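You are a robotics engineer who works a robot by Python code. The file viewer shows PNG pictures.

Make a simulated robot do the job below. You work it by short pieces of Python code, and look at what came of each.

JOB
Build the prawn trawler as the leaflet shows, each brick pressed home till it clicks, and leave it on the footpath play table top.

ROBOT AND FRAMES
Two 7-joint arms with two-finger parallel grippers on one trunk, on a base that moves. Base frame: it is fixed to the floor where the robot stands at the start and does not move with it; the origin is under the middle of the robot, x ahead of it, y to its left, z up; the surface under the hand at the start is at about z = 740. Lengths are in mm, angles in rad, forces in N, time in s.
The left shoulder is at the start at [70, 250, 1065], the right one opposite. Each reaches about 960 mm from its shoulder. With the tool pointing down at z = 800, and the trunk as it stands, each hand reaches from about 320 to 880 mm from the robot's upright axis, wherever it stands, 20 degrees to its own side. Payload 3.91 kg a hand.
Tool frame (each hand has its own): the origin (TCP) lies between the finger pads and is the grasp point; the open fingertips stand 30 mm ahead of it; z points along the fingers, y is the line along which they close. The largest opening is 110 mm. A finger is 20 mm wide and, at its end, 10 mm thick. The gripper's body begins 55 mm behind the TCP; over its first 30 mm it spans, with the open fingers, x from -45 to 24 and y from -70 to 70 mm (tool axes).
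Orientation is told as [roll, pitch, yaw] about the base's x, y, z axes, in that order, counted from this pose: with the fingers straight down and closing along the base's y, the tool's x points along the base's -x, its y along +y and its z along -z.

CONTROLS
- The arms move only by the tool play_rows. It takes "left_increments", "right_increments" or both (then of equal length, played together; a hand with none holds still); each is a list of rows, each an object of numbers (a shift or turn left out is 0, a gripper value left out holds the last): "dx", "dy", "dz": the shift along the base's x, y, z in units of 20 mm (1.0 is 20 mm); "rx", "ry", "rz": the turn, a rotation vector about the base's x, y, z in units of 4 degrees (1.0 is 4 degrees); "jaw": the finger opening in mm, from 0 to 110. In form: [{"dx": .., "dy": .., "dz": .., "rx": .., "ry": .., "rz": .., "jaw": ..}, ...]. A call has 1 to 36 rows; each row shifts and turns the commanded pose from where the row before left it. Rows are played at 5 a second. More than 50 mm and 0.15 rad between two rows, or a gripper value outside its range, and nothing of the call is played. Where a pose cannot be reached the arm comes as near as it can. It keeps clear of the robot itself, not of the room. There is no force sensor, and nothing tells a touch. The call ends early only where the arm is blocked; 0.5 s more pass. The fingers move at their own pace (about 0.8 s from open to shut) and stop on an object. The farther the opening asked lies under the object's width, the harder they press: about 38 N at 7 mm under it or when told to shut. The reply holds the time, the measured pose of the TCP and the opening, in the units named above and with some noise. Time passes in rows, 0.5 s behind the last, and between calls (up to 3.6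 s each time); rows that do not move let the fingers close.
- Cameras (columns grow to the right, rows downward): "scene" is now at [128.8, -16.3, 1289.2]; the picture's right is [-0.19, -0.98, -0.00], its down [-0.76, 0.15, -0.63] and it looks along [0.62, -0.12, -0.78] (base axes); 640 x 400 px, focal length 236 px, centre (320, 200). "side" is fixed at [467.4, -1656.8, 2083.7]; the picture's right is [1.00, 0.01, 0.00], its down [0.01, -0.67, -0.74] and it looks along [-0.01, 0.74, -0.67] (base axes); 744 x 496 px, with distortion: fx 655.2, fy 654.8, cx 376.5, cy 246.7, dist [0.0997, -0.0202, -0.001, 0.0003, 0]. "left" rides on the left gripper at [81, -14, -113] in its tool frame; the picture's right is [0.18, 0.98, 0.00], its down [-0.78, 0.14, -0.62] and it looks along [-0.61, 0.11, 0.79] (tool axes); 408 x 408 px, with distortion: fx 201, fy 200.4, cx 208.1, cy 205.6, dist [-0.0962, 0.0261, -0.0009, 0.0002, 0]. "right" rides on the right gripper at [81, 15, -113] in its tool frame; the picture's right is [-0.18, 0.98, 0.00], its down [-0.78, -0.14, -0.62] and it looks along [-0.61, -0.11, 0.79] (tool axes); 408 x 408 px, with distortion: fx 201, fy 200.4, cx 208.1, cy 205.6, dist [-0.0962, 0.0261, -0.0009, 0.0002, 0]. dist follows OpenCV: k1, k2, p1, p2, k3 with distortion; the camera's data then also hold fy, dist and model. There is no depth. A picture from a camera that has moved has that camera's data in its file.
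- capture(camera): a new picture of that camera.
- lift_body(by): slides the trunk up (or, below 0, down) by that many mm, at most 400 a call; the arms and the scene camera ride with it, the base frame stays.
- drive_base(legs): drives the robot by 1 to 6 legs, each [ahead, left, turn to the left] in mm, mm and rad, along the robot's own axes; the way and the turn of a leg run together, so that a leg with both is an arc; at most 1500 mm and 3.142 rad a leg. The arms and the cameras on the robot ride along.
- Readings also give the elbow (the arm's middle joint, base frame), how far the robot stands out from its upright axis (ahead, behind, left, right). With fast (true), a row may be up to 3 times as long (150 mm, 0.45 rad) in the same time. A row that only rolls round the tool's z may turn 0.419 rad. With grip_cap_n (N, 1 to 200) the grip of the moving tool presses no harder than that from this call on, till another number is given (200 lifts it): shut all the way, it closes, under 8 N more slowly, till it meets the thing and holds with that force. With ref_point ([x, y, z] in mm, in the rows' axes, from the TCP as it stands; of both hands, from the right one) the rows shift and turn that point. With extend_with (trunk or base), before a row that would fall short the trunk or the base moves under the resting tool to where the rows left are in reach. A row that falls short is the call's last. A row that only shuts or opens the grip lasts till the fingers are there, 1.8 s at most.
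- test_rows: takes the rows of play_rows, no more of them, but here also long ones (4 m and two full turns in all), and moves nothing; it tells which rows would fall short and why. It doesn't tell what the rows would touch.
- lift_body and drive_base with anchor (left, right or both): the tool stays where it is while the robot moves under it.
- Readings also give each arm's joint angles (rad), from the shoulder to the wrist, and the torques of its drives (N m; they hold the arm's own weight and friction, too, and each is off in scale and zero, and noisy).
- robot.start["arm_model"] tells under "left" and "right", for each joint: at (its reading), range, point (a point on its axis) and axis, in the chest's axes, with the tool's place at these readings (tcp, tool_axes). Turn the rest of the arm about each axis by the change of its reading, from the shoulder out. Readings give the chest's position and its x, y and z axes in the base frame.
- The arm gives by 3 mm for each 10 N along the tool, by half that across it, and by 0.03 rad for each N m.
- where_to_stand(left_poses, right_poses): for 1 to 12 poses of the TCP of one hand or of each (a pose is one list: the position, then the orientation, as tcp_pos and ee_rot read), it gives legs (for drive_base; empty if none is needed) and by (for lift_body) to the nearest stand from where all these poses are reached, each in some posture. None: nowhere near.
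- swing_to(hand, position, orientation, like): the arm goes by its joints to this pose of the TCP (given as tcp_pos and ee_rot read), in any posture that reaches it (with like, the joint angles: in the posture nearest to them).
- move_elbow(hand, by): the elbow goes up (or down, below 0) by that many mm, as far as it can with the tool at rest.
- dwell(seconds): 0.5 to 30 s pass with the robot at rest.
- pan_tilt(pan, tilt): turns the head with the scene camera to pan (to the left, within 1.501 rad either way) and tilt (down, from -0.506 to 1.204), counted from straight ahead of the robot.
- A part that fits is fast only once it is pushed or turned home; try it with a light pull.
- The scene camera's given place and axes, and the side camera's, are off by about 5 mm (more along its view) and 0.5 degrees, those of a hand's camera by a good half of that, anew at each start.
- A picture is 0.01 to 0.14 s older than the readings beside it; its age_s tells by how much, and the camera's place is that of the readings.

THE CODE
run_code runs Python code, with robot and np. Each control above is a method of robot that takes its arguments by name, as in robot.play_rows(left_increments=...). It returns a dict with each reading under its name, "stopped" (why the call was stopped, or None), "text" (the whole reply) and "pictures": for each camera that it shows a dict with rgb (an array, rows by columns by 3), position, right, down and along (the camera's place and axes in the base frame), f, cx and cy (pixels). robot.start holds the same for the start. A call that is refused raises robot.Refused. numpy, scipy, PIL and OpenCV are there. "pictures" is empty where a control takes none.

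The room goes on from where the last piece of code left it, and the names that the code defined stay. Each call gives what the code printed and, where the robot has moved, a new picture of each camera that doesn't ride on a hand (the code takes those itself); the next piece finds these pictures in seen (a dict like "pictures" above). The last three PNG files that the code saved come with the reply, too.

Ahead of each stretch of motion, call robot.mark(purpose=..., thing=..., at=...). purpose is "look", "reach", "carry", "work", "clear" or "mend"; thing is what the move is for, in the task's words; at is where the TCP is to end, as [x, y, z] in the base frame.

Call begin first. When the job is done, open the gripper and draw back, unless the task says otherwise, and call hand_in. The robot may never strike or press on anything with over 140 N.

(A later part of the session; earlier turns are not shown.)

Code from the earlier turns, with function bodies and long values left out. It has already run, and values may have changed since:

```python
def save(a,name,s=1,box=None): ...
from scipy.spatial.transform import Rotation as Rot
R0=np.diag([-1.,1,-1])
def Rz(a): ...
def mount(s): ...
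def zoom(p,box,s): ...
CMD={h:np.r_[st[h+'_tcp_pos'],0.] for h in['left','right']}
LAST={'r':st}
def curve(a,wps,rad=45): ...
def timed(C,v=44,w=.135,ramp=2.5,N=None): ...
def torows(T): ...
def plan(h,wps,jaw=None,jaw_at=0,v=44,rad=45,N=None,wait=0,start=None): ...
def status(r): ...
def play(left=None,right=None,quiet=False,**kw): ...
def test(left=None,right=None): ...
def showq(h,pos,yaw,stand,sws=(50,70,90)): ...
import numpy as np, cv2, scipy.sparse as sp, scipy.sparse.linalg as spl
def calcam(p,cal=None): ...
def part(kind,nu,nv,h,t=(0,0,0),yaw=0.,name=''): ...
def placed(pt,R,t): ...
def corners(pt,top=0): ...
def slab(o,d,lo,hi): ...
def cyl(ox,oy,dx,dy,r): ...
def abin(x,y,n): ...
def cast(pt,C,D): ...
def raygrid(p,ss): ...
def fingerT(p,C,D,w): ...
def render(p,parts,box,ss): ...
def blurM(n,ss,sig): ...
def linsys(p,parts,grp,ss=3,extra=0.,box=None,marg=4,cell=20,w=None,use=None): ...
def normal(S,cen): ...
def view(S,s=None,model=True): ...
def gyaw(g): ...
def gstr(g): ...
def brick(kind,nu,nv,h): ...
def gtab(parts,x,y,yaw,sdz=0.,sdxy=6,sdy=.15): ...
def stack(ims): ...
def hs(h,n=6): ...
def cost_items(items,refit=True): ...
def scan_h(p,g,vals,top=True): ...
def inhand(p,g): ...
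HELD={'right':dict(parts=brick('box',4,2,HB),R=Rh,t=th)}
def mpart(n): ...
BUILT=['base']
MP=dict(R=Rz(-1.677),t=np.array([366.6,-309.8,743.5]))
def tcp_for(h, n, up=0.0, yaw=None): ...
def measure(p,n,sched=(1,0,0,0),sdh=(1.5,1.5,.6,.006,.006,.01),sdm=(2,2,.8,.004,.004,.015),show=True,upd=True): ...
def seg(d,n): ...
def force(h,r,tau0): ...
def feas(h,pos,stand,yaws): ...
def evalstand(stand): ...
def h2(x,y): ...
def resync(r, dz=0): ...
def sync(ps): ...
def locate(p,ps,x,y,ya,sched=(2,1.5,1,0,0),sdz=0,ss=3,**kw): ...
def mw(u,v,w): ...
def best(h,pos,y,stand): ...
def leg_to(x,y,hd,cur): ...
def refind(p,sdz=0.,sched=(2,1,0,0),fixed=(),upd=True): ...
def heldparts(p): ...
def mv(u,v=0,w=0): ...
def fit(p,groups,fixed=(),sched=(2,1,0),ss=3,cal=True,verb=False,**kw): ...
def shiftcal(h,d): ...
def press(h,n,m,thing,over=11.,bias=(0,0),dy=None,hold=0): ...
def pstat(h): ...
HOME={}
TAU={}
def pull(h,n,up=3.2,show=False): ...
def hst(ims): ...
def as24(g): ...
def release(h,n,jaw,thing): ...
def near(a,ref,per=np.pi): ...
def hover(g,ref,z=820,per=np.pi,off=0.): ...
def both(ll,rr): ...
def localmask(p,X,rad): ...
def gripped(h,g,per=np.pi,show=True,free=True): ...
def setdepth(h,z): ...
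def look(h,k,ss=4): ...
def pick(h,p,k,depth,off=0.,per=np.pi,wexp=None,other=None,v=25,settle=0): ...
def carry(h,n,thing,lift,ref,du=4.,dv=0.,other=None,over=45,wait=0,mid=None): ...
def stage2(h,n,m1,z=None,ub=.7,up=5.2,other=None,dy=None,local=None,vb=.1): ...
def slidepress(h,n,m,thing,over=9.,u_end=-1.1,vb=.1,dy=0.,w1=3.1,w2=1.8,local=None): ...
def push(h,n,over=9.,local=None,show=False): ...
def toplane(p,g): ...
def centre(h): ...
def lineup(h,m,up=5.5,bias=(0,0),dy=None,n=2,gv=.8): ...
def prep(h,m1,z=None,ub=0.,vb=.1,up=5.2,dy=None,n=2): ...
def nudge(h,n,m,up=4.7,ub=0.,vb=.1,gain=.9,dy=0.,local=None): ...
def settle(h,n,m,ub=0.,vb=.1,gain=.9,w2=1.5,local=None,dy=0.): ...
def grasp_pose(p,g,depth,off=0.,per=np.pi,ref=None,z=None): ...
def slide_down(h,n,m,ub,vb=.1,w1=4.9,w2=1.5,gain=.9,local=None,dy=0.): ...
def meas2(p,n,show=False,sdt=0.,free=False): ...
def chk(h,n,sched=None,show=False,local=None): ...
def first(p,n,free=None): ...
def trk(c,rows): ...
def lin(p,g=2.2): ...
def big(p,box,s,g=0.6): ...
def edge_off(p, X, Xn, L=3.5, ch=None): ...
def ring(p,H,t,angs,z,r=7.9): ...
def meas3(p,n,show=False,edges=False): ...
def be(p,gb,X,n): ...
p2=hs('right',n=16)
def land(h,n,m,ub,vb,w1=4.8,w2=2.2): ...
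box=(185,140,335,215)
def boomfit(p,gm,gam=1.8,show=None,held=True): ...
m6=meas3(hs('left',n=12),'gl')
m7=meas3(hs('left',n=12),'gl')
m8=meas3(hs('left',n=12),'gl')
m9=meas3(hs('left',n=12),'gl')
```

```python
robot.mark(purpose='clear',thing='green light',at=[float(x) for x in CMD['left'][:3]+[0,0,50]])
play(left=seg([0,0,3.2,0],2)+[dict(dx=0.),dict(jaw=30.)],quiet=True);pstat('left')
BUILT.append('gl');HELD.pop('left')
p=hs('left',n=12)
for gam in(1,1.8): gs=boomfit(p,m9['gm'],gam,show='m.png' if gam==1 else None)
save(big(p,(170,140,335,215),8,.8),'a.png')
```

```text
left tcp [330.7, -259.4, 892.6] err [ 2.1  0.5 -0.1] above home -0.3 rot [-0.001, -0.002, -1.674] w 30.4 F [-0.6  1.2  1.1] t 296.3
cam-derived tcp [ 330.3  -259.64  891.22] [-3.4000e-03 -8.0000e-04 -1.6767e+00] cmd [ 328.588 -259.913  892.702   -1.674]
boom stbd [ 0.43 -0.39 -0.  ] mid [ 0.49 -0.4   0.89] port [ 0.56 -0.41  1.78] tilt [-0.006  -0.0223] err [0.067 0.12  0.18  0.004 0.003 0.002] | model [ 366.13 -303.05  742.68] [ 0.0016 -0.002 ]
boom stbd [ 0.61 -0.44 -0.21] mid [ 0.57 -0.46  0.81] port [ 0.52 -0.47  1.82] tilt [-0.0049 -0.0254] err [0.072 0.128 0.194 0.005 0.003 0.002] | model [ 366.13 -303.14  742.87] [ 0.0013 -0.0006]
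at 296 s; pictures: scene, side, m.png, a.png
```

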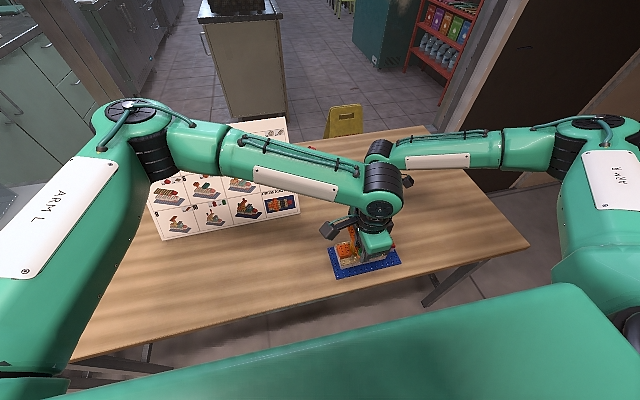

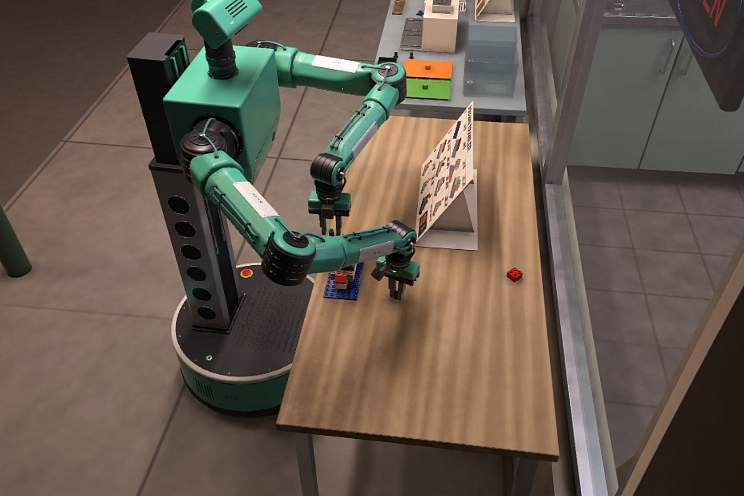

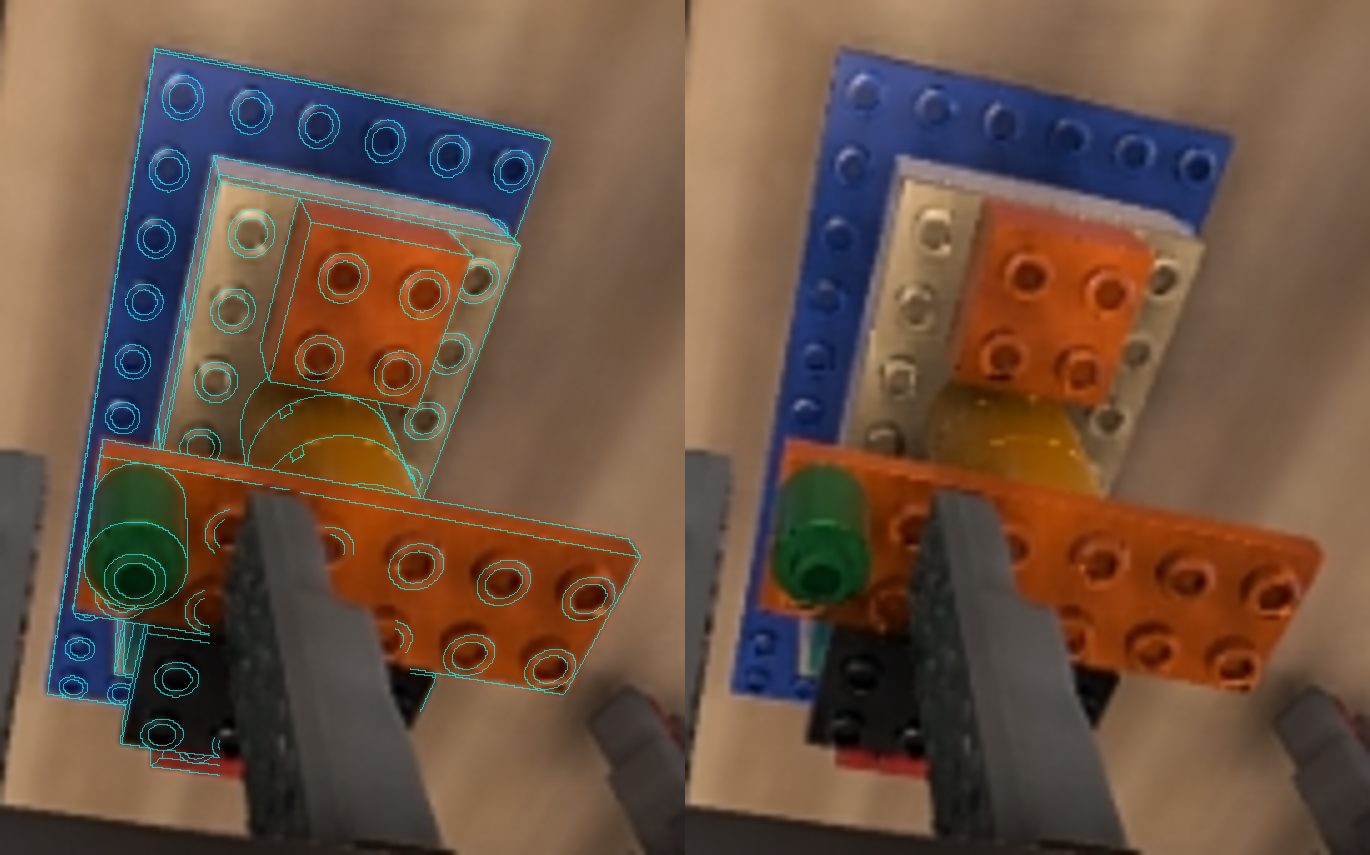

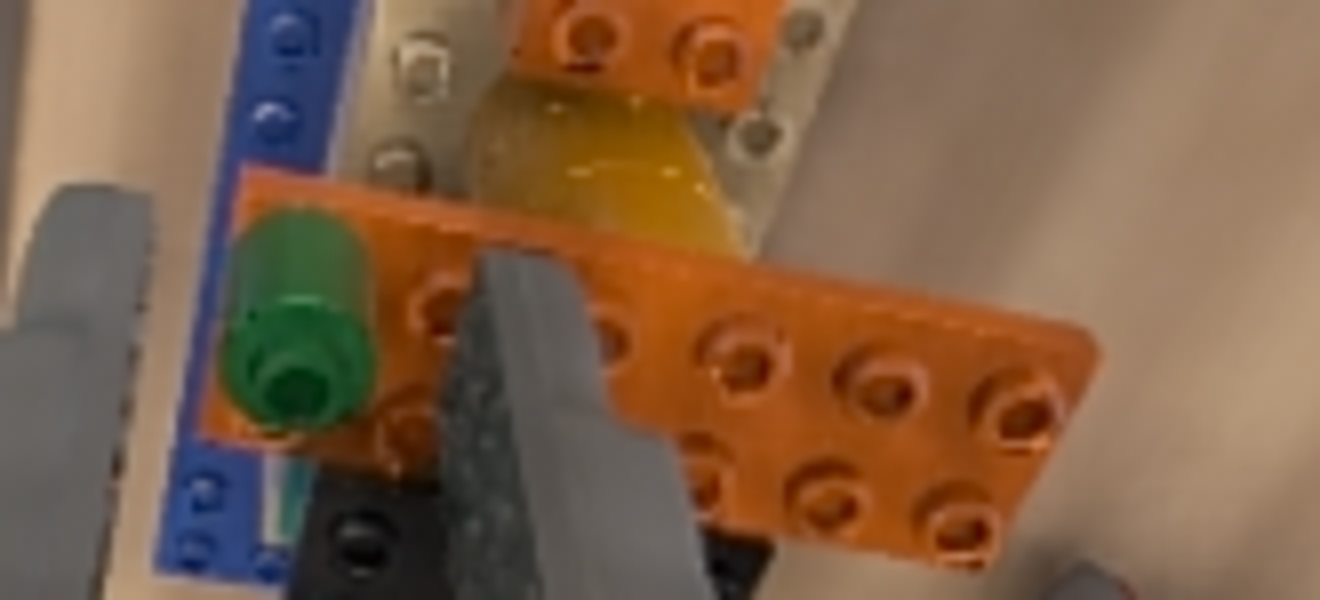

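```python
H=HELD['right'];H['R']=H['R']@Rz(-np.arctan2(*(R0@H['R'])[1::-1,0]));setdepth('right',38.4);centre('right')
print(H['t'])
print('near bottom',[(a,float(b),float(c)) for a,b,c,d,e in ring(p2,H,H['t'],np.radians([-30,-15,0,15,30]),0.)])
print('far top',[(a,float(b),float(c)) for a,b,c,d,e in ring(p2,H,H['t'],np.radians([150,165,180,195,210]),19.2)])
MP['t'][:2]=[365.9,-302.9]
c=CMD['left'];ll=plan('left',[np.r_[c[:2],948,c[3]],(420,200,950,-1.3)],rad=32,jaw=70,jaw_at=6)
T=tcp_for('right','rl',12,yaw=1.467);c=CMD['right']
rr=plan('right',[np.r_[c[:2],900,c[3]],np.r_[T[:2],945,T[3]],T],rad=32,wait=4)
print(T,test(left=ll,right=rr),len(ll),len(rr))
n=max(len(ll),len(rr));a,b=trk(CMD['left'],ll+[{}]*(n-len(ll))),trk(CMD['right'],rr+[{}]*(n-len(rr)))
d=np.linalg.norm((a-b)[:,:2],axis=1);print(d.round());assert d.min()>215
robot.mark(purpose='carry',thing='red light',at=[float(x) for x in T[:3]-[0,0,12]])
both(ll,rr)
pr=hs('right',n=16);m1=meas3(pr,'rl',show=True)
for gam in(1,1.8): gs=boomfit(pr,m1['gm'],gam)
print('near bottom',[(a,float(b),float(c)) for a,b,c,d,e in ring(pr,H,H['t'],np.radians([-30,-15,0,15,30]),0.)])
print('far top',[(a,float(b),float(c)) for a,b,c,d,e in ring(pr,H,H['t'],np.radians([150,165,180,195,210]),19.2)])
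bx=(192,156,234,202);save(np.hstack([big(p2,bx,18),big(pr,bx,18)]),'a.png')
```

```text
[-0.64259466 -0.07       38.4       ]
near bottom [(-30, 17.45, 16.26), (-15, -0.86, 1.32), (0, -0.86, 1.41), (15, -1.01, 0.93), (30, -3.53, 6.04)]
far top [(150, 0.26, 0.91), (165, 0.19, 1.3), (180, 0.16, 1.34), (195, 0.23, 0.92), (210, 0.52, 0.93)]
[ 409.66647953 -267.85851709  903.            1.46775488] every row is in reach 15 14
[229. 229. 229. 242. 265. 292. 321. 353. 382. 386. 387. 392. 402. 436.
 460. 468.]
every row is in reach 15 14
left tcp [422.3, 201.1, 951.1] err [2.3 1.1 1.1] rot [-0.004, -0.002, -1.306] w 70.4 q [ 1.72  1.3  -1.76  2.41  1.57 -1.51 -0.04] elb [ 289.  545. 1162.]
right tcp [410.5, -267.0, 901.4] err [ 0.8  0.9 -1.6] rot [0.001, 0.006, 1.467] w 14.4 q [ 1.66  0.76 -1.84  2.21  1.5  -1.37 -0.18] elb [ 291. -613. 1168.]
t 299.8 chest [2.6, -45.3, 1147.0] base [-0.1, -46.2, -0.15] stopped None
cam-derived tcp [ 410.48 -266.07  901.14] [1.300e-03 6.700e-03 1.468e+00] cmd [ 409.666 -267.859  903.       1.468]
rel to model [-1.02  0.2  10.85] rel to boom [-0.8   0.55 10.55] | boom in model [-0.2  -0.53  0.18] tilt [-0.0004 -0.01  ] | model [ 367.44 -303.13  742.7 ] -1.6738 [-0.0059  0.004 ]
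boom stbd [-0.05 -0.81 -0.62] mid [-0.43 -0.81 -0.26] port [-0.81 -0.81  0.11] tilt [ 0.0134 -0.0091] err [0.034 0.057 0.109 0.003 0.003 0.001] | model [ 367.39 -303.21  742.89] [-0.004   0.0048]
   light on boom [-0.71  0.6  10.82]
boom stbd [ 0.02 -0.66 -0.44] mid [-0.2  -0.66  0.27] port [-0.43 -0.67  0.98] tilt [-0.001  -0.0178] err [0.036 0.065 0.125 0.003 0.003 0.001] | model [ 367.41 -303.16  742.58] [-0.0045  0.0042]
   light on boom [-0.86  0.61 10.34]
near bottom [(-30, 1.17, 1.64), (-15, -1.42, -0.4), (0, 0.75, 0.01), (15, -0.77, 0.73), (30, -1.53, -0.46)]
far top [(150, 0.39, 0.82), (165, 0.42, 0.94), (180, 0.46, 0.93), (195, -0.12, 1.79), (210, 0.73, 0.62)]
at 300 s; pictures: scene, side, m.png, a.png
```

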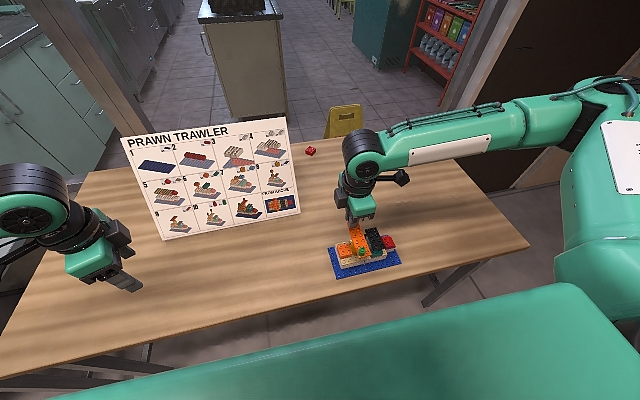

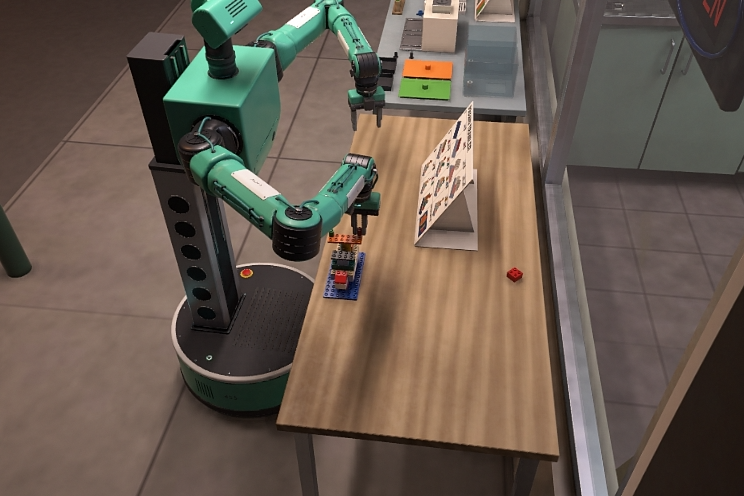

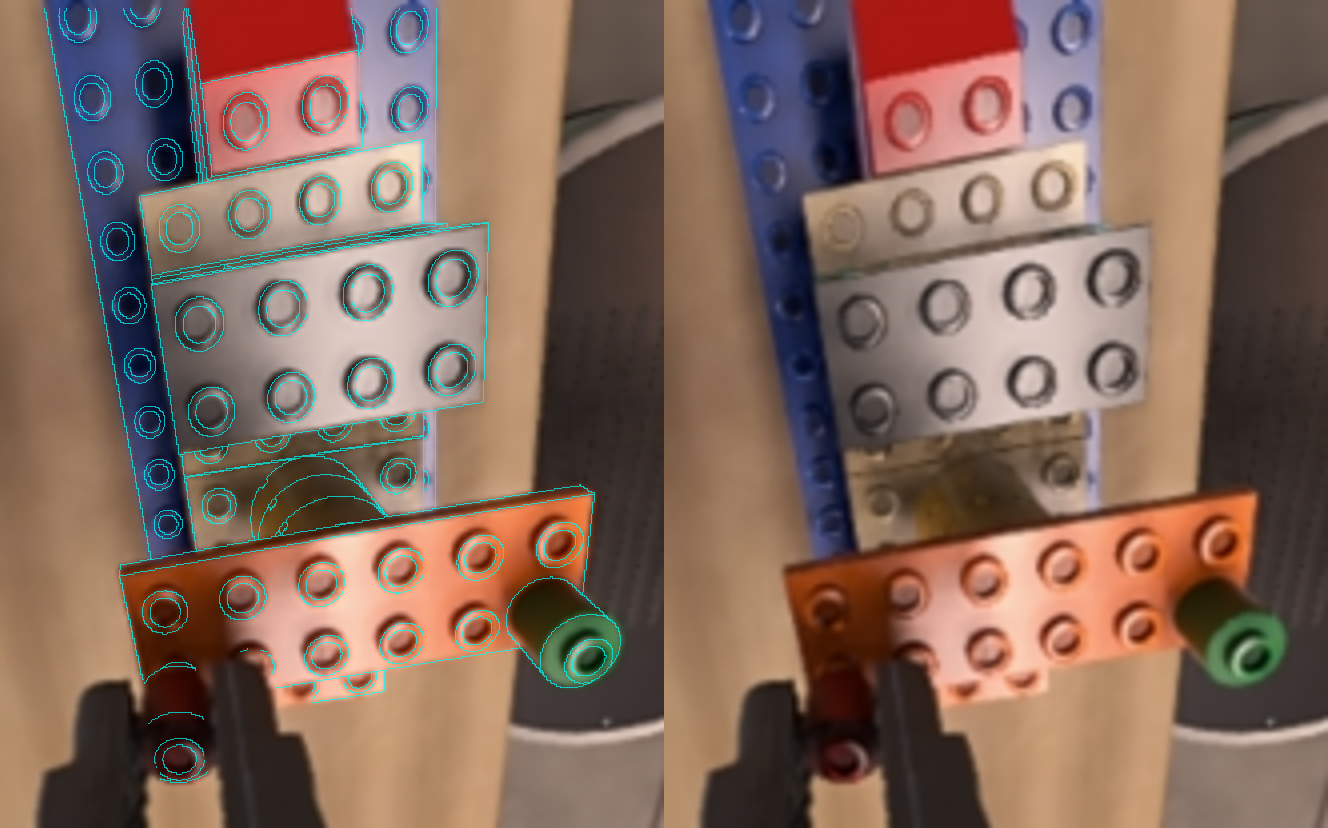

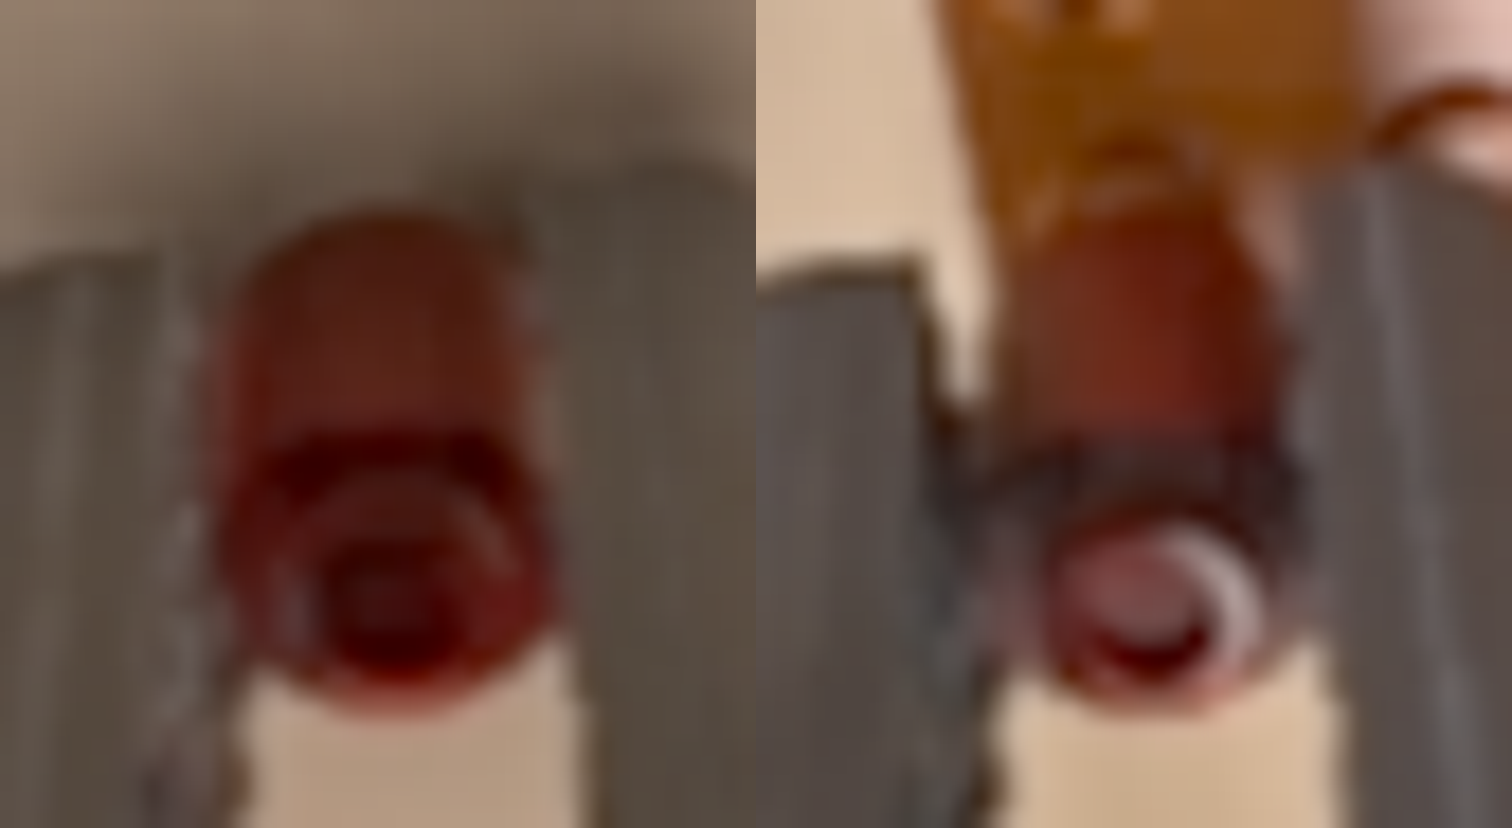

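```python
HELD['right']['t']=np.array([-1.17,-0.07,38.4])
def meas4(p,n='rl',verbose=True):
    h=p['h'];H=HELD[h];q=lin(p,1.6);bm=mpart('boom')
    gh=dict(parts=H['parts'],R=p['R']@H['R'],t=p['tcp']+p['R']@H['t'],sd=[0]*6)
    gm=dict(parts=[mpart(k) for k in BUILT],R=MP['R'],t=MP['t'],sd=[3,3,2,0,0,.015])
    (gh,gm),S=fit(p,[gh,gm],sched=(2,1),ss=3)
    gb=dict(parts=[dict(bm,t=np.zeros(3))]+[dict(mpart(k),t=mpart(k)['t']-bm['t']) for k in BUILT if k in('gl','rl')],R=gm['R']@Rot.from_rotvec([BT[0],0,0]).as_matrix(),t=gm['t']+gm['R']@(bm['t']+[0,0,BT[1]]),sd=[1,1,.3,.01,.006,.01])
    g0=dict(gm,parts=[mpart(k) for k in BUILT if k not in('boom','gl','rl')],sd=[1,1,1,.004,.004,.005])
    (gh,g0,gb),S=fit(q,[gh,g0,gb],sched=(1,0),ss=4)
    f=lambda v:(g0['R'].T@(gb['t']+gb['R']@[0,v,0]-g0['t'])-bm['t']-[0,v,0]).round(2)
    rel=gb['R'].T@(gh['t']-gb['t'])+bm['t']-mpart(n)['t'];relm=g0['R'].T@(gh['t']-g0['t'])-mpart(n)['t']
    print('on boom',rel.round(2),'on model',relm.round(2),'| boom stbd',f(-40),'port',f(40),'tilt',(g0['R'].T@gb['R'])[:2,2].round(4),'| model',g0['t'].round(2),'%.4f'%gyaw(g0))
    if verbose:
        print(' near',[be(p,gb,np.array([15.9,v,0]),np.array([1.,0,0])) for v in(45,42,30,-20,-40)],'far',[be(p,gb,np.array([-15.9,v,6.4]),np.array([-1.,0,0])) for v in(-18,-28,16)])
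        print(' port',[be(p,gb,np.array([u,47.9,6.4]),np.array([0,1.,0])) for u in(12,5,-2)],'stbd',[be(p,gb,np.array([u,-47.9,6.4]),np.array([0,-1.,0])) for u in(13,8,3)])
    S['p']=calcam(p)
    return dict(rel0=rel,relm=relm,gm=g0,gb=gb,gh=gh,S=S,p=p)
BT=[0.02,0.5]
m1=meas4(pr);save(view(m1['S']),'m.png')
```

```text
on boom [-1.46  0.59 10.15] on model [-1.84 -0.43 11.27] | boom stbd [ 0.03 -0.64 -0.43] port [-0.4  -0.66  1.09] tilt [ 0.0017 -0.0189] | model [ 367.39 -303.15  742.64] -1.6749
 near ['-0.21(0.73,0.04)', '-0.19(0.50,0.08)', '-0.03(0.78,0.02)', '-0.06(0.67,0.08)', '-38.69(8.47,0.02)'] far ['-0.21(1.10,0.01)', '-0.13(1.74,0.01)', '-0.30(0.67,0.05)']
 port ['0.16(0.88,0.03)', '0.10(0.79,0.02)', '0.15(0.92,0.01)'] stbd ['-0.23(1.09,0.01)', '-0.29(1.11,0.01)', '-0.25(0.95,0.02)']
at 300 s; pictures: m.png
```

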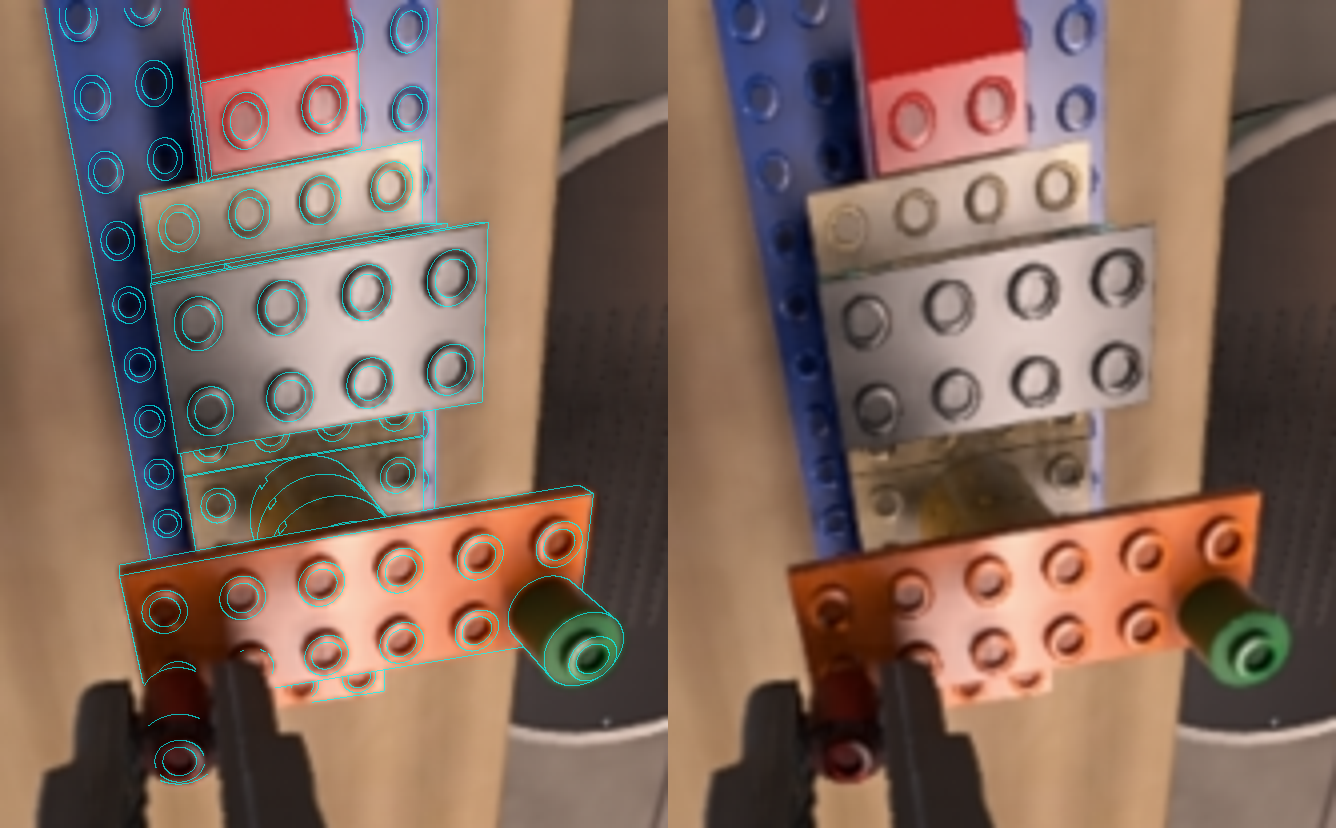

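```python
MP['t'][:2]=m1['gm']['t'][:2];MP['R']=Rz(gyaw(m1['gm']))
rel=m1['rel0'];play(right=seg(mv(0-rel[0],(0.35-rel[1]),5.4-rel[2]),2),quiet=True);TAU['right']=np.array(LAST['r']['right_joint torques'])
m2=meas4(hs('right',n=12))
```

```text
cam-derived tcp [ 408.53 -266.25  896.11] [0.0033 0.0068 1.4682] cmd [ 409.273 -269.287  898.246    1.468]
on boom [-0.37 -0.28  5.47] on model [-0.78 -1.21  6.58] | boom stbd [-0.01 -0.63 -0.48] port [-0.44 -0.65  1.1 ] tilt [ 0.0021 -0.0198] | model [ 366.07 -302.3   742.34] -1.6744
 near ['-0.11(0.67,0.03)', '-0.03(0.82,0.04)', '-0.31(0.73,0.02)', '0.04(0.84,0.05)', '-6.58(4.63,0.02)'] far ['-0.32(1.27,0.01)', '0.14(1.39,0.09)', '-0.60(0.84,0.08)']
 port ['0.15(0.93,0.02)', '0.12(0.90,0.01)', '0.15(0.82,0.01)'] stbd ['-0.23(0.87,0.01)', '-0.50(1.07,0.01)', '-0.28(1.10,0.01)']
at 301 s; pictures: scene, side
```

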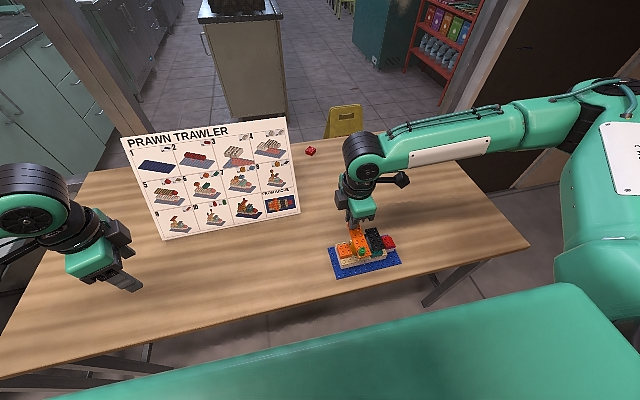

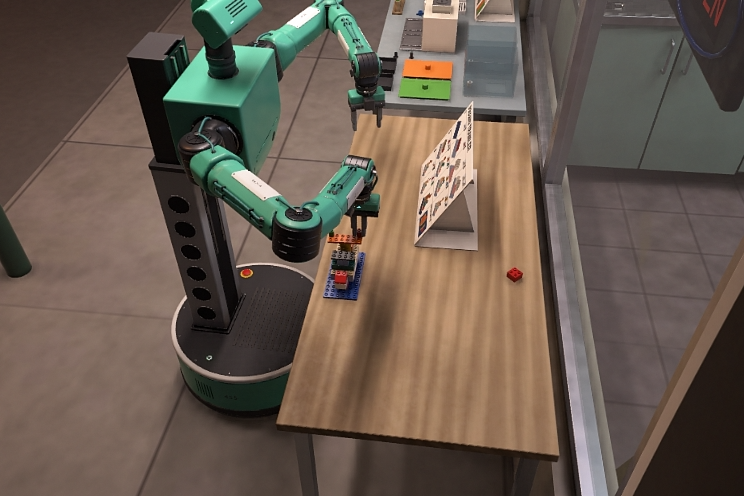

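```python
robot.mark(purpose='work',thing='red light',at=[float(x) for x in CMD['right'][:3]-[0,0,6.5]])
rel=m2['rel0'];HOME['right']=CMD['right'][2]-rel[2]
play(right=seg(mv(-0.05-rel[0],0.2-rel[1],4.8-rel[2]),1)+[dict(dx=0.)]+seg([0,0,2.7-4.8,0],2),quiet=True);pstat('right')
m3=meas4(hs('right',n=12),verbose=False)
```

```text
right tcp [409.6, -269.2, 894.8] err [-0.1  0.5 -0.7] above home 2.0 rot [-0.001, 0.006, 1.467] w 14.4 F [0.4 0.4 2.7] t 301.7
cam-derived tcp [ 410.39 -267.75  895.11] [1.0000e-04 4.8000e-03 1.4687e+00] cmd [ 409.719 -269.66   895.478    1.468]
on boom [0.6  0.04 3.84] on model [ 0.26 -0.68  4.33] | boom stbd [-0.03 -0.64  0.13] port [-0.31 -0.64  0.52] tilt [-0.003  -0.0049] | model [ 367.65 -302.56  743.56] -1.6756
at 302 s; pictures: scene, side
```

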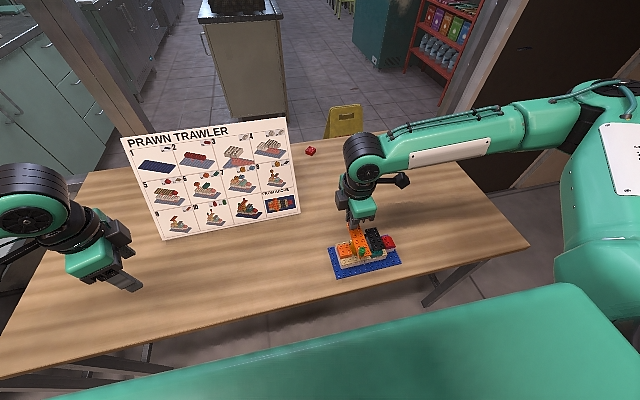

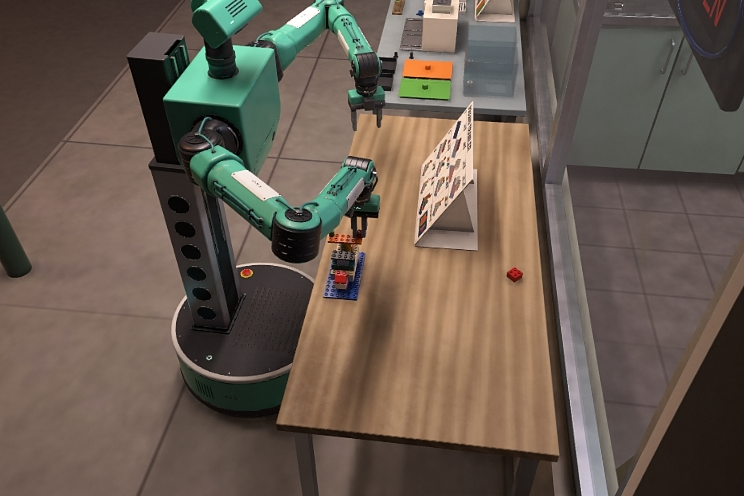

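```python
play(right=seg(mv(-0.55,0.1,0.6),2),quiet=True);pstat('right')
BT=[0.007,0.35]
m4=meas4(hs('right',n=12),verbose=False)
```

```text
right tcp [409.5, -269.3, 894.7] err [-0.4 -0.2 -1.4] above home 1.9 rot [0.001, 0.006, 1.467] w 14.4 F [0.3 0.3 2.8] t 302.1
cam-derived tcp [ 410.24 -267.86  894.89] [6.0000e-04 5.0000e-03 1.4684e+00] cmd [ 409.876 -269.123  896.078    1.468]
on boom [0.61 0.04 3.83] on model [ 0.26 -0.64  4.06] | boom stbd [-0.05 -0.65  0.26] port [-0.31 -0.65  0.26] tilt [-0.0032  0.    ] | model [ 367.45 -302.66  743.6 ] -1.6753
at 302 s; pictures: scene, side
```

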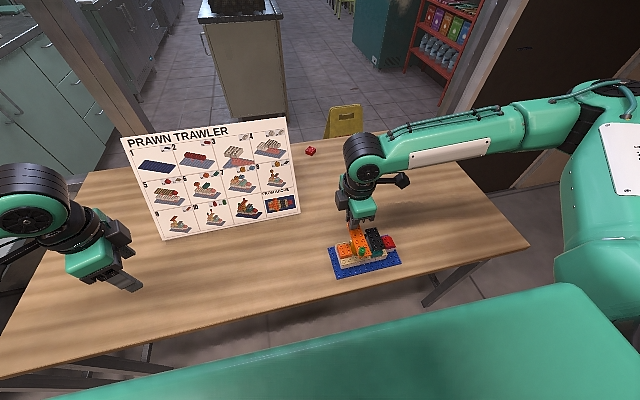

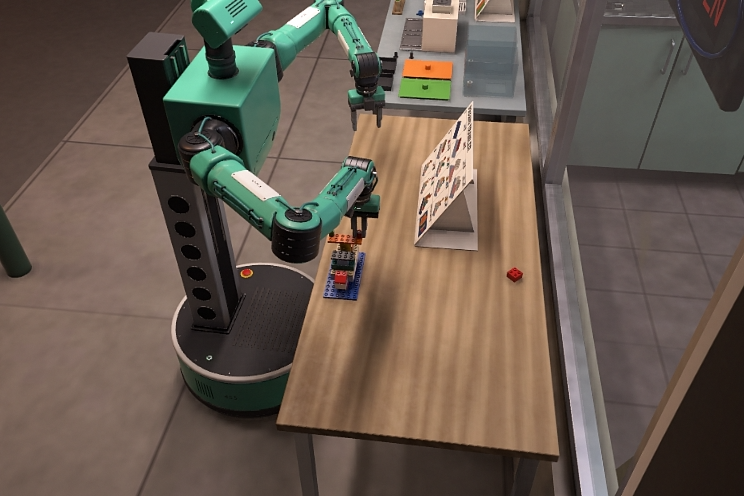

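```python
robot.mark(purpose='mend',thing='red light',at=[float(x) for x in CMD['right'][:3]+[0,0,1]])
play(right=seg(mv(-0.1,0.,1.1),2),quiet=True);pstat('right')
m5=meas4(hs('right',n=12),verbose=False)
```

```text
right tcp [409.9, -269.0, 895.3] err [ 0.   0.  -1.9] above home 2.5 rot [0.004, 0.008, 1.465] w 14.4 F [ 0.2 -2.3 -0.8] t 302.9
cam-derived tcp [ 409.36 -268.3   894.93] [0.0026 0.0054 1.4679] cmd [ 409.886 -269.024  897.178    1.468]
on boom [0.55 0.1  4.42] on model [ 0.19 -0.57  4.73] | boom stbd [-0.06 -0.63  0.26] port [-0.32 -0.63  0.34] tilt [-0.0042 -0.001 ] | model [ 366.35 -303.05  742.95] -1.6767
at 303 s; pictures: scene, side
```

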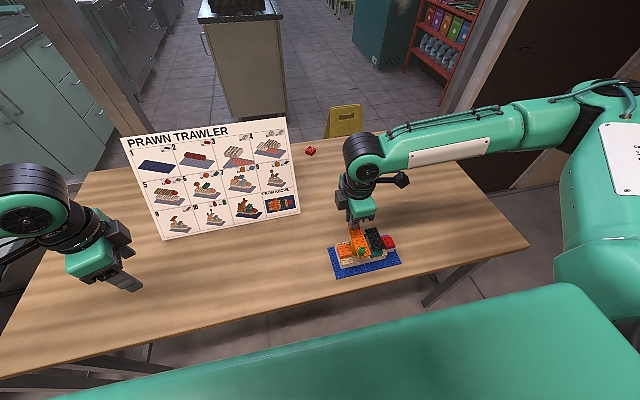

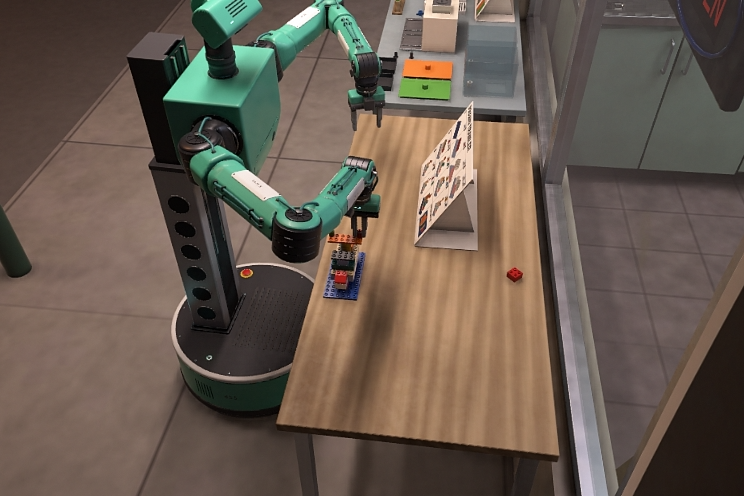

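```python
robot.mark(purpose='work',thing='red light',at=[float(x) for x in CMD['right'][:3]-[0,0,4.5]])
play(right=seg(mv(0.,0.,-3.5),3),quiet=True);pstat('right')
m6=meas4(hs('right',n=12),verbose=False)
```

```text
right tcp [411.5, -268.8, 892.2] err [ 1.6  0.2 -1.5] above home -0.6 rot [-0.001, 0.005, 1.467] w 14.4 F [ 2.3 -0.7  4. ] t 303.8
cam-derived tcp [ 410.25 -266.8   892.9 ] [5.0000e-04 6.2000e-03 1.4684e+00] cmd [ 409.886 -269.024  893.678    1.468]
on boom [0.39 0.08 2.9 ] on model [ 0.08 -0.12  2.52] | boom stbd [-0.09 -0.37  1.37] port [-0.27 -0.39 -0.34] tilt [-0.0041  0.0214] | model [ 366.7  -301.73  743.21] -1.6775
at 304 s; pictures: scene, side
```

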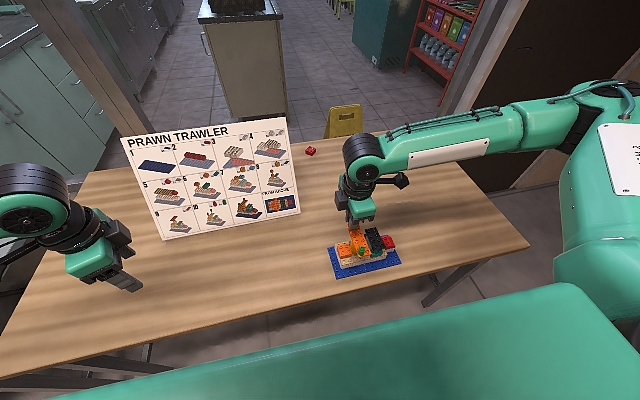

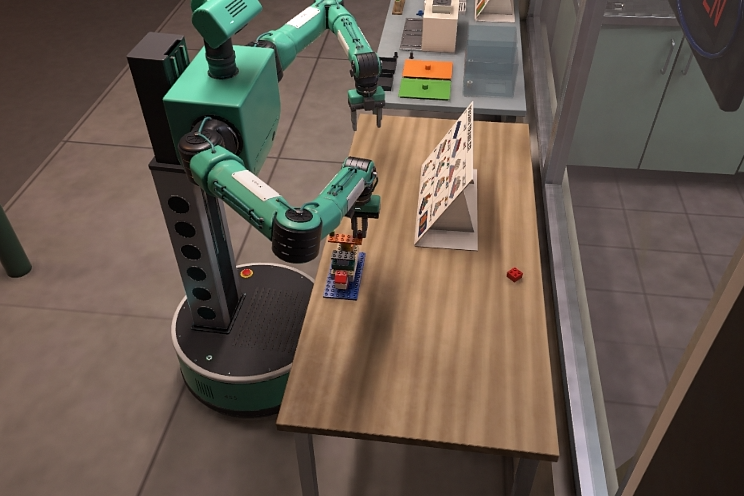

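```python
play(right=seg(mv(0.,0.,-3.2),4),quiet=True);pstat('right')
BT=[-0.025,0.4]
m7=meas4(hs('right',n=12),verbose=False)
```

```text
right tcp [410.4, -269.3, 890.0] err [ 0.5 -0.3 -0.5] above home -2.8 rot [-0.001, 0.005, 1.467] w 14.4 F [-0.4  0.   5.6] t 304.9
cam-derived tcp [ 409.34 -266.95  890.13] [4.0000e-04 5.7000e-03 1.4686e+00] cmd [ 409.886 -269.024  890.478    1.468]
on boom [0.59 0.18 0.77] on model [ 0.12 -0.16 -0.08] | boom stbd [-0.07 -0.47  1.43] port [-0.44 -0.5  -0.82] tilt [-0.003   0.0281] | model [ 365.8  -301.87  743.09] -1.6752
at 305 s; pictures: scene, side
```

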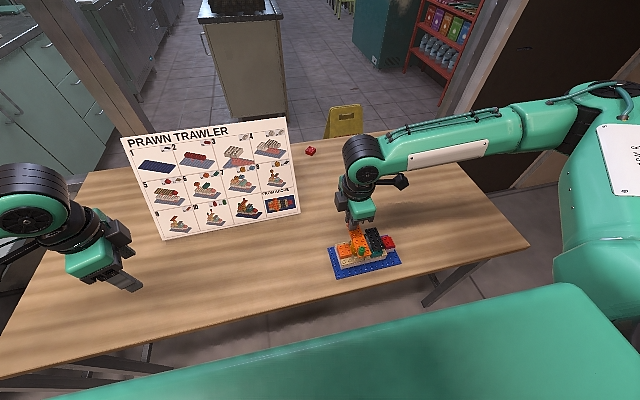

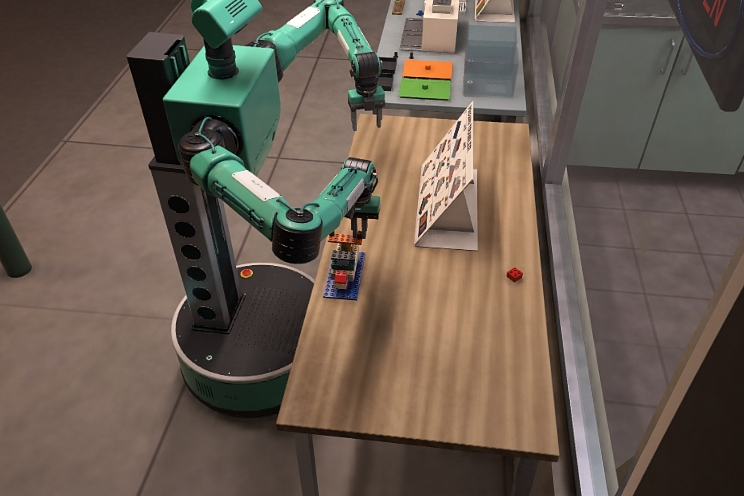

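```python
robot.mark(purpose='clear',thing='red light',at=[float(x) for x in CMD['right'][:3]+[0,0,26]])
play(right=seg([0,0,2.2,0],2)+[dict(dx=0.),dict(jaw=28.)],quiet=True)
BUILT.append('rl');HELD.pop('right')
c=CMD['right'];rel=m7['relm']
T=c+mv(6-rel[0],-40-rel[1]-0.4,0);T[2]=918.5;print(T)
robot.mark(purpose='reach',thing='both lights on the boom',at=[float(x) for x in T[:3]])
rr=plan('right',[np.r_[c[:2],920,c[3]],T],rad=14,v=20,jaw=70,jaw_at=1)
rr[len(rr)//2]['ry']=-0.08
print(len(rr));both(None,rr)
TAU['right']=np.array(LAST['r']['right_joint torques'])
p=hs('right',n=12)
gm=dict(parts=[mpart(k) for k in BUILT],R=MP['R'],t=MP['t'],sd=[3,3,2,0,0,.015])
(gm,),S=fit(p,[gm],sched=(2,1),ss=3)
gs=boomfit(p,gm,1.6,show='m.png');g0,gb=gs[:2]
for s in(1,-1):
    X=p['tcp']+p['R']@[-1.0,s*40,33.0];print('tip in model',(g0['R'].T@(X-g0['t'])).round(2))
```

```text
[ 369.24850684 -270.68386088  918.5           1.46775488]
6
every row is in reach 0 6
left tcp [422.2, 200.8, 951.2] err [2.2 0.8 1.2] rot [-0.002, 0.0, -1.306] w 70.4 q [ 1.72  1.3  -1.76  2.41  1.56 -1.51 -0.04] elb [ 290.  552. 1162.]
right tcp [369.7, -271.1, 916.7] err [ 0.5 -0.4 -1.8] rot [0.001, 0.008, 1.466] w 69.7 q [ 1.68  0.81 -1.83  2.33  1.5  -1.4  -0.1 ] elb [ 274. -622. 1172.]
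t 307.5 chest [1.9, -46.7, 1149.3] base [-0.1, -46.2, -0.15] stopped None
cam-derived tcp [ 370.49 -270.23  916.91] [1.0000e-03 9.6000e-03 1.4667e+00] cmd [ 369.249 -270.684  918.5      1.468]
boom stbd [-0.89  0.03 -0.61] mid [-0.74  0.03 -0.97] port [-0.59  0.03 -1.33] tilt [0.0121 0.0089] err [0.048 0.087 0.176 0.005 0.004 0.002] | model [ 366.99 -304.02  743.19] [-0.0017  0.0073]
tip in model [-33.56 -39.8  141.09]
tip in model [-33.76  40.2  140.82]
at 308 s; pictures: scene, side, m.png
```

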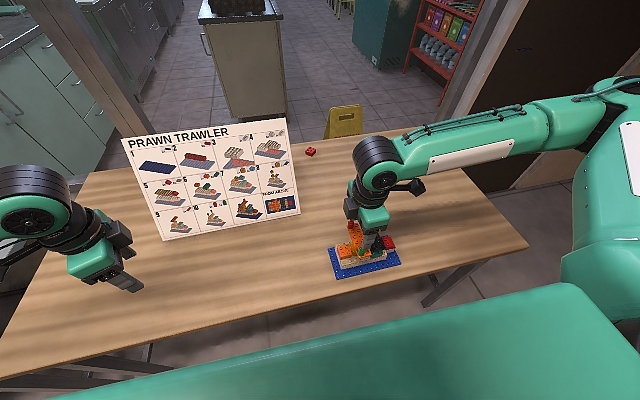

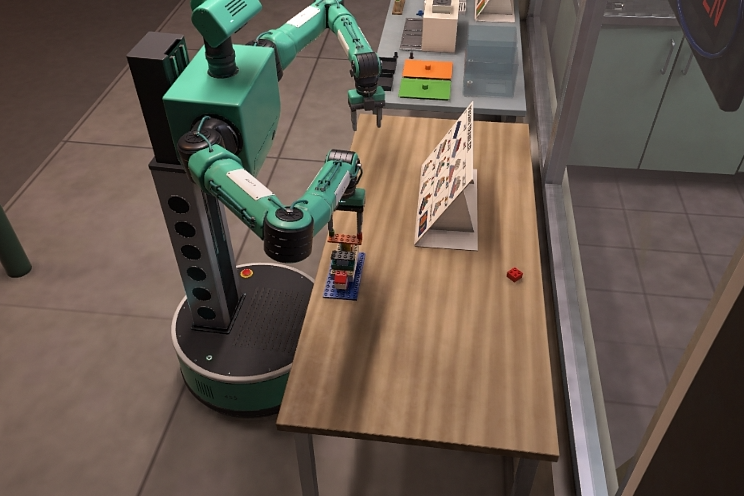

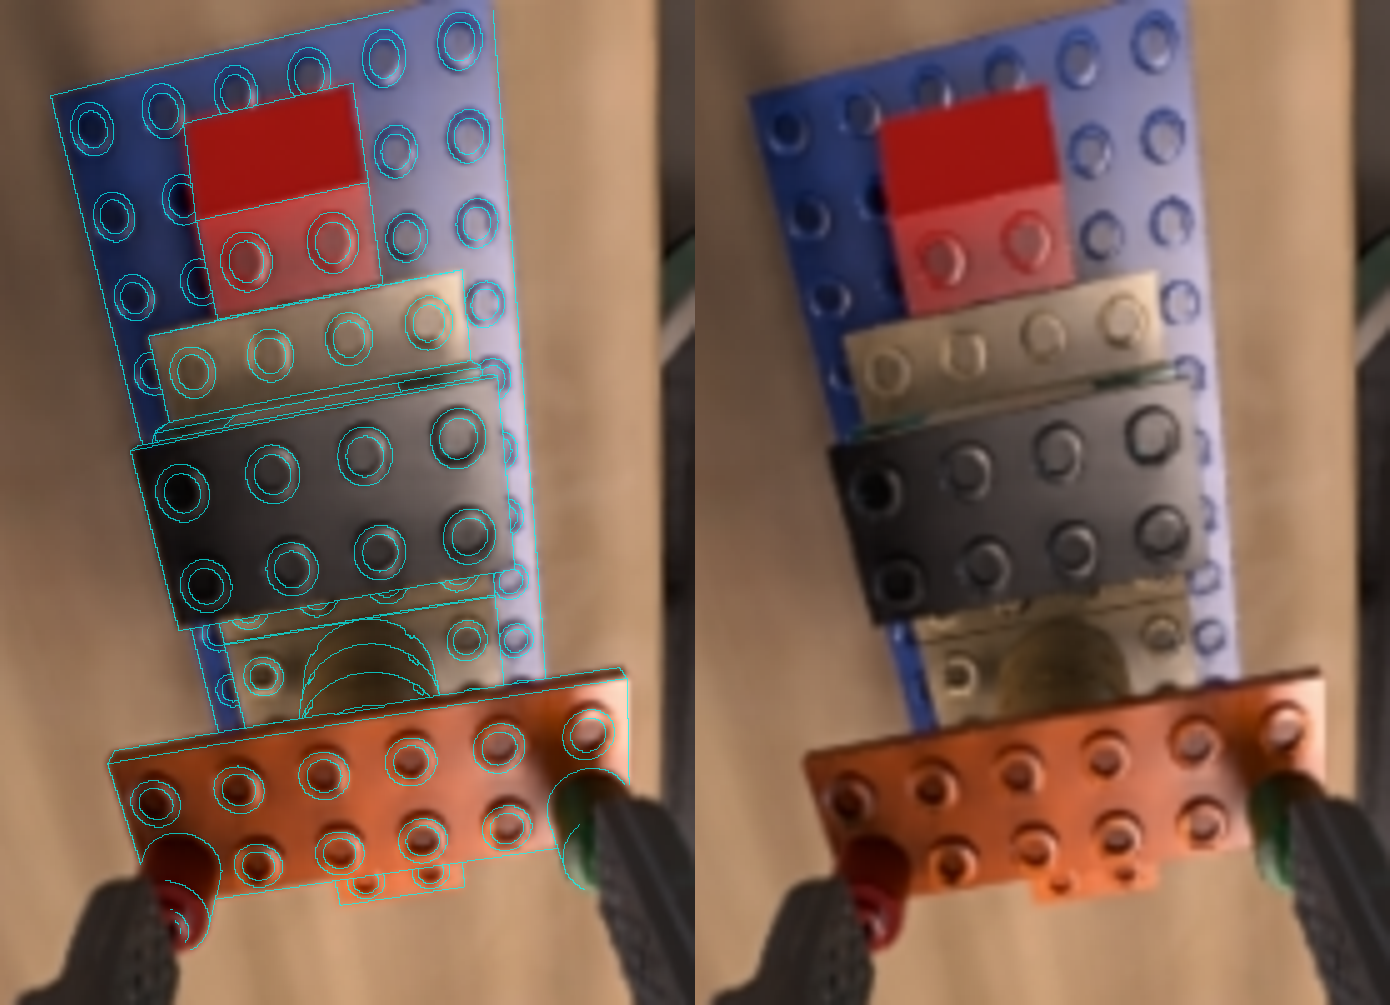

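```python
HOME['right']=CMD['right'][2]-8.9
robot.mark(purpose='work',thing='both lights and the boom',at=[float(x) for x in np.r_[CMD['right'][:2],HOME['right']]])
rr=seg([0,0,-7.9,0],2)+seg([0,0,-8.0,0],4);rr[0]['ry']=-0.11
play(right=rr,quiet=True);pstat('right')
p=hs('right',n=12)
gm=dict(parts=[mpart(k) for k in BUILT],R=MP['R'],t=MP['t'],sd=[3,3,2,0,0,.015])
(gm,),S=fit(p,[gm],sched=(2,1),ss=3)
gs=boomfit(p,gm,1.6,show='m.png');g0,gb=gs[:2]
for s in(1,-1):
    X=p['tcp']+p['R']@[-1.0,s*40,33.0];print('tip in model',(g0['R'].T@(X-g0['t'])).round(2),'on boom',(gb['R'].T@(X-gb['t'])).round(2))
PP=p
```

```text
right tcp [368.9, -268.9, 908.6] err [-0.3  1.8  6. ] above home -1.0 rot [-0.008, 0.006, 1.465] w 70.4 F [-1.9 -0.3 21.3] t 308.8
cam-derived tcp [ 369.25 -268.56  908.9 ] [-0.0079  0.0065  1.4675] cmd [ 369.249 -270.684  902.6      1.468]
boom stbd [-0.75  0.08 -1.  ] mid [-0.72  0.08 -0.73] port [-0.68  0.08 -0.47] tilt [ 0.003  -0.0066] err [0.045 0.083 0.161 0.005 0.004 0.002] | model [ 367.5  -303.07  743.18] [-0.0022  0.0044]
tip in model [-34.69 -41.23 132.65] on boom [ -2.03 -41.11  31.25]
tip in model [-34.79  38.76 133.07] on boom [-2.2  38.89 31.14]
at 309 s; pictures: scene, side, m.png
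```

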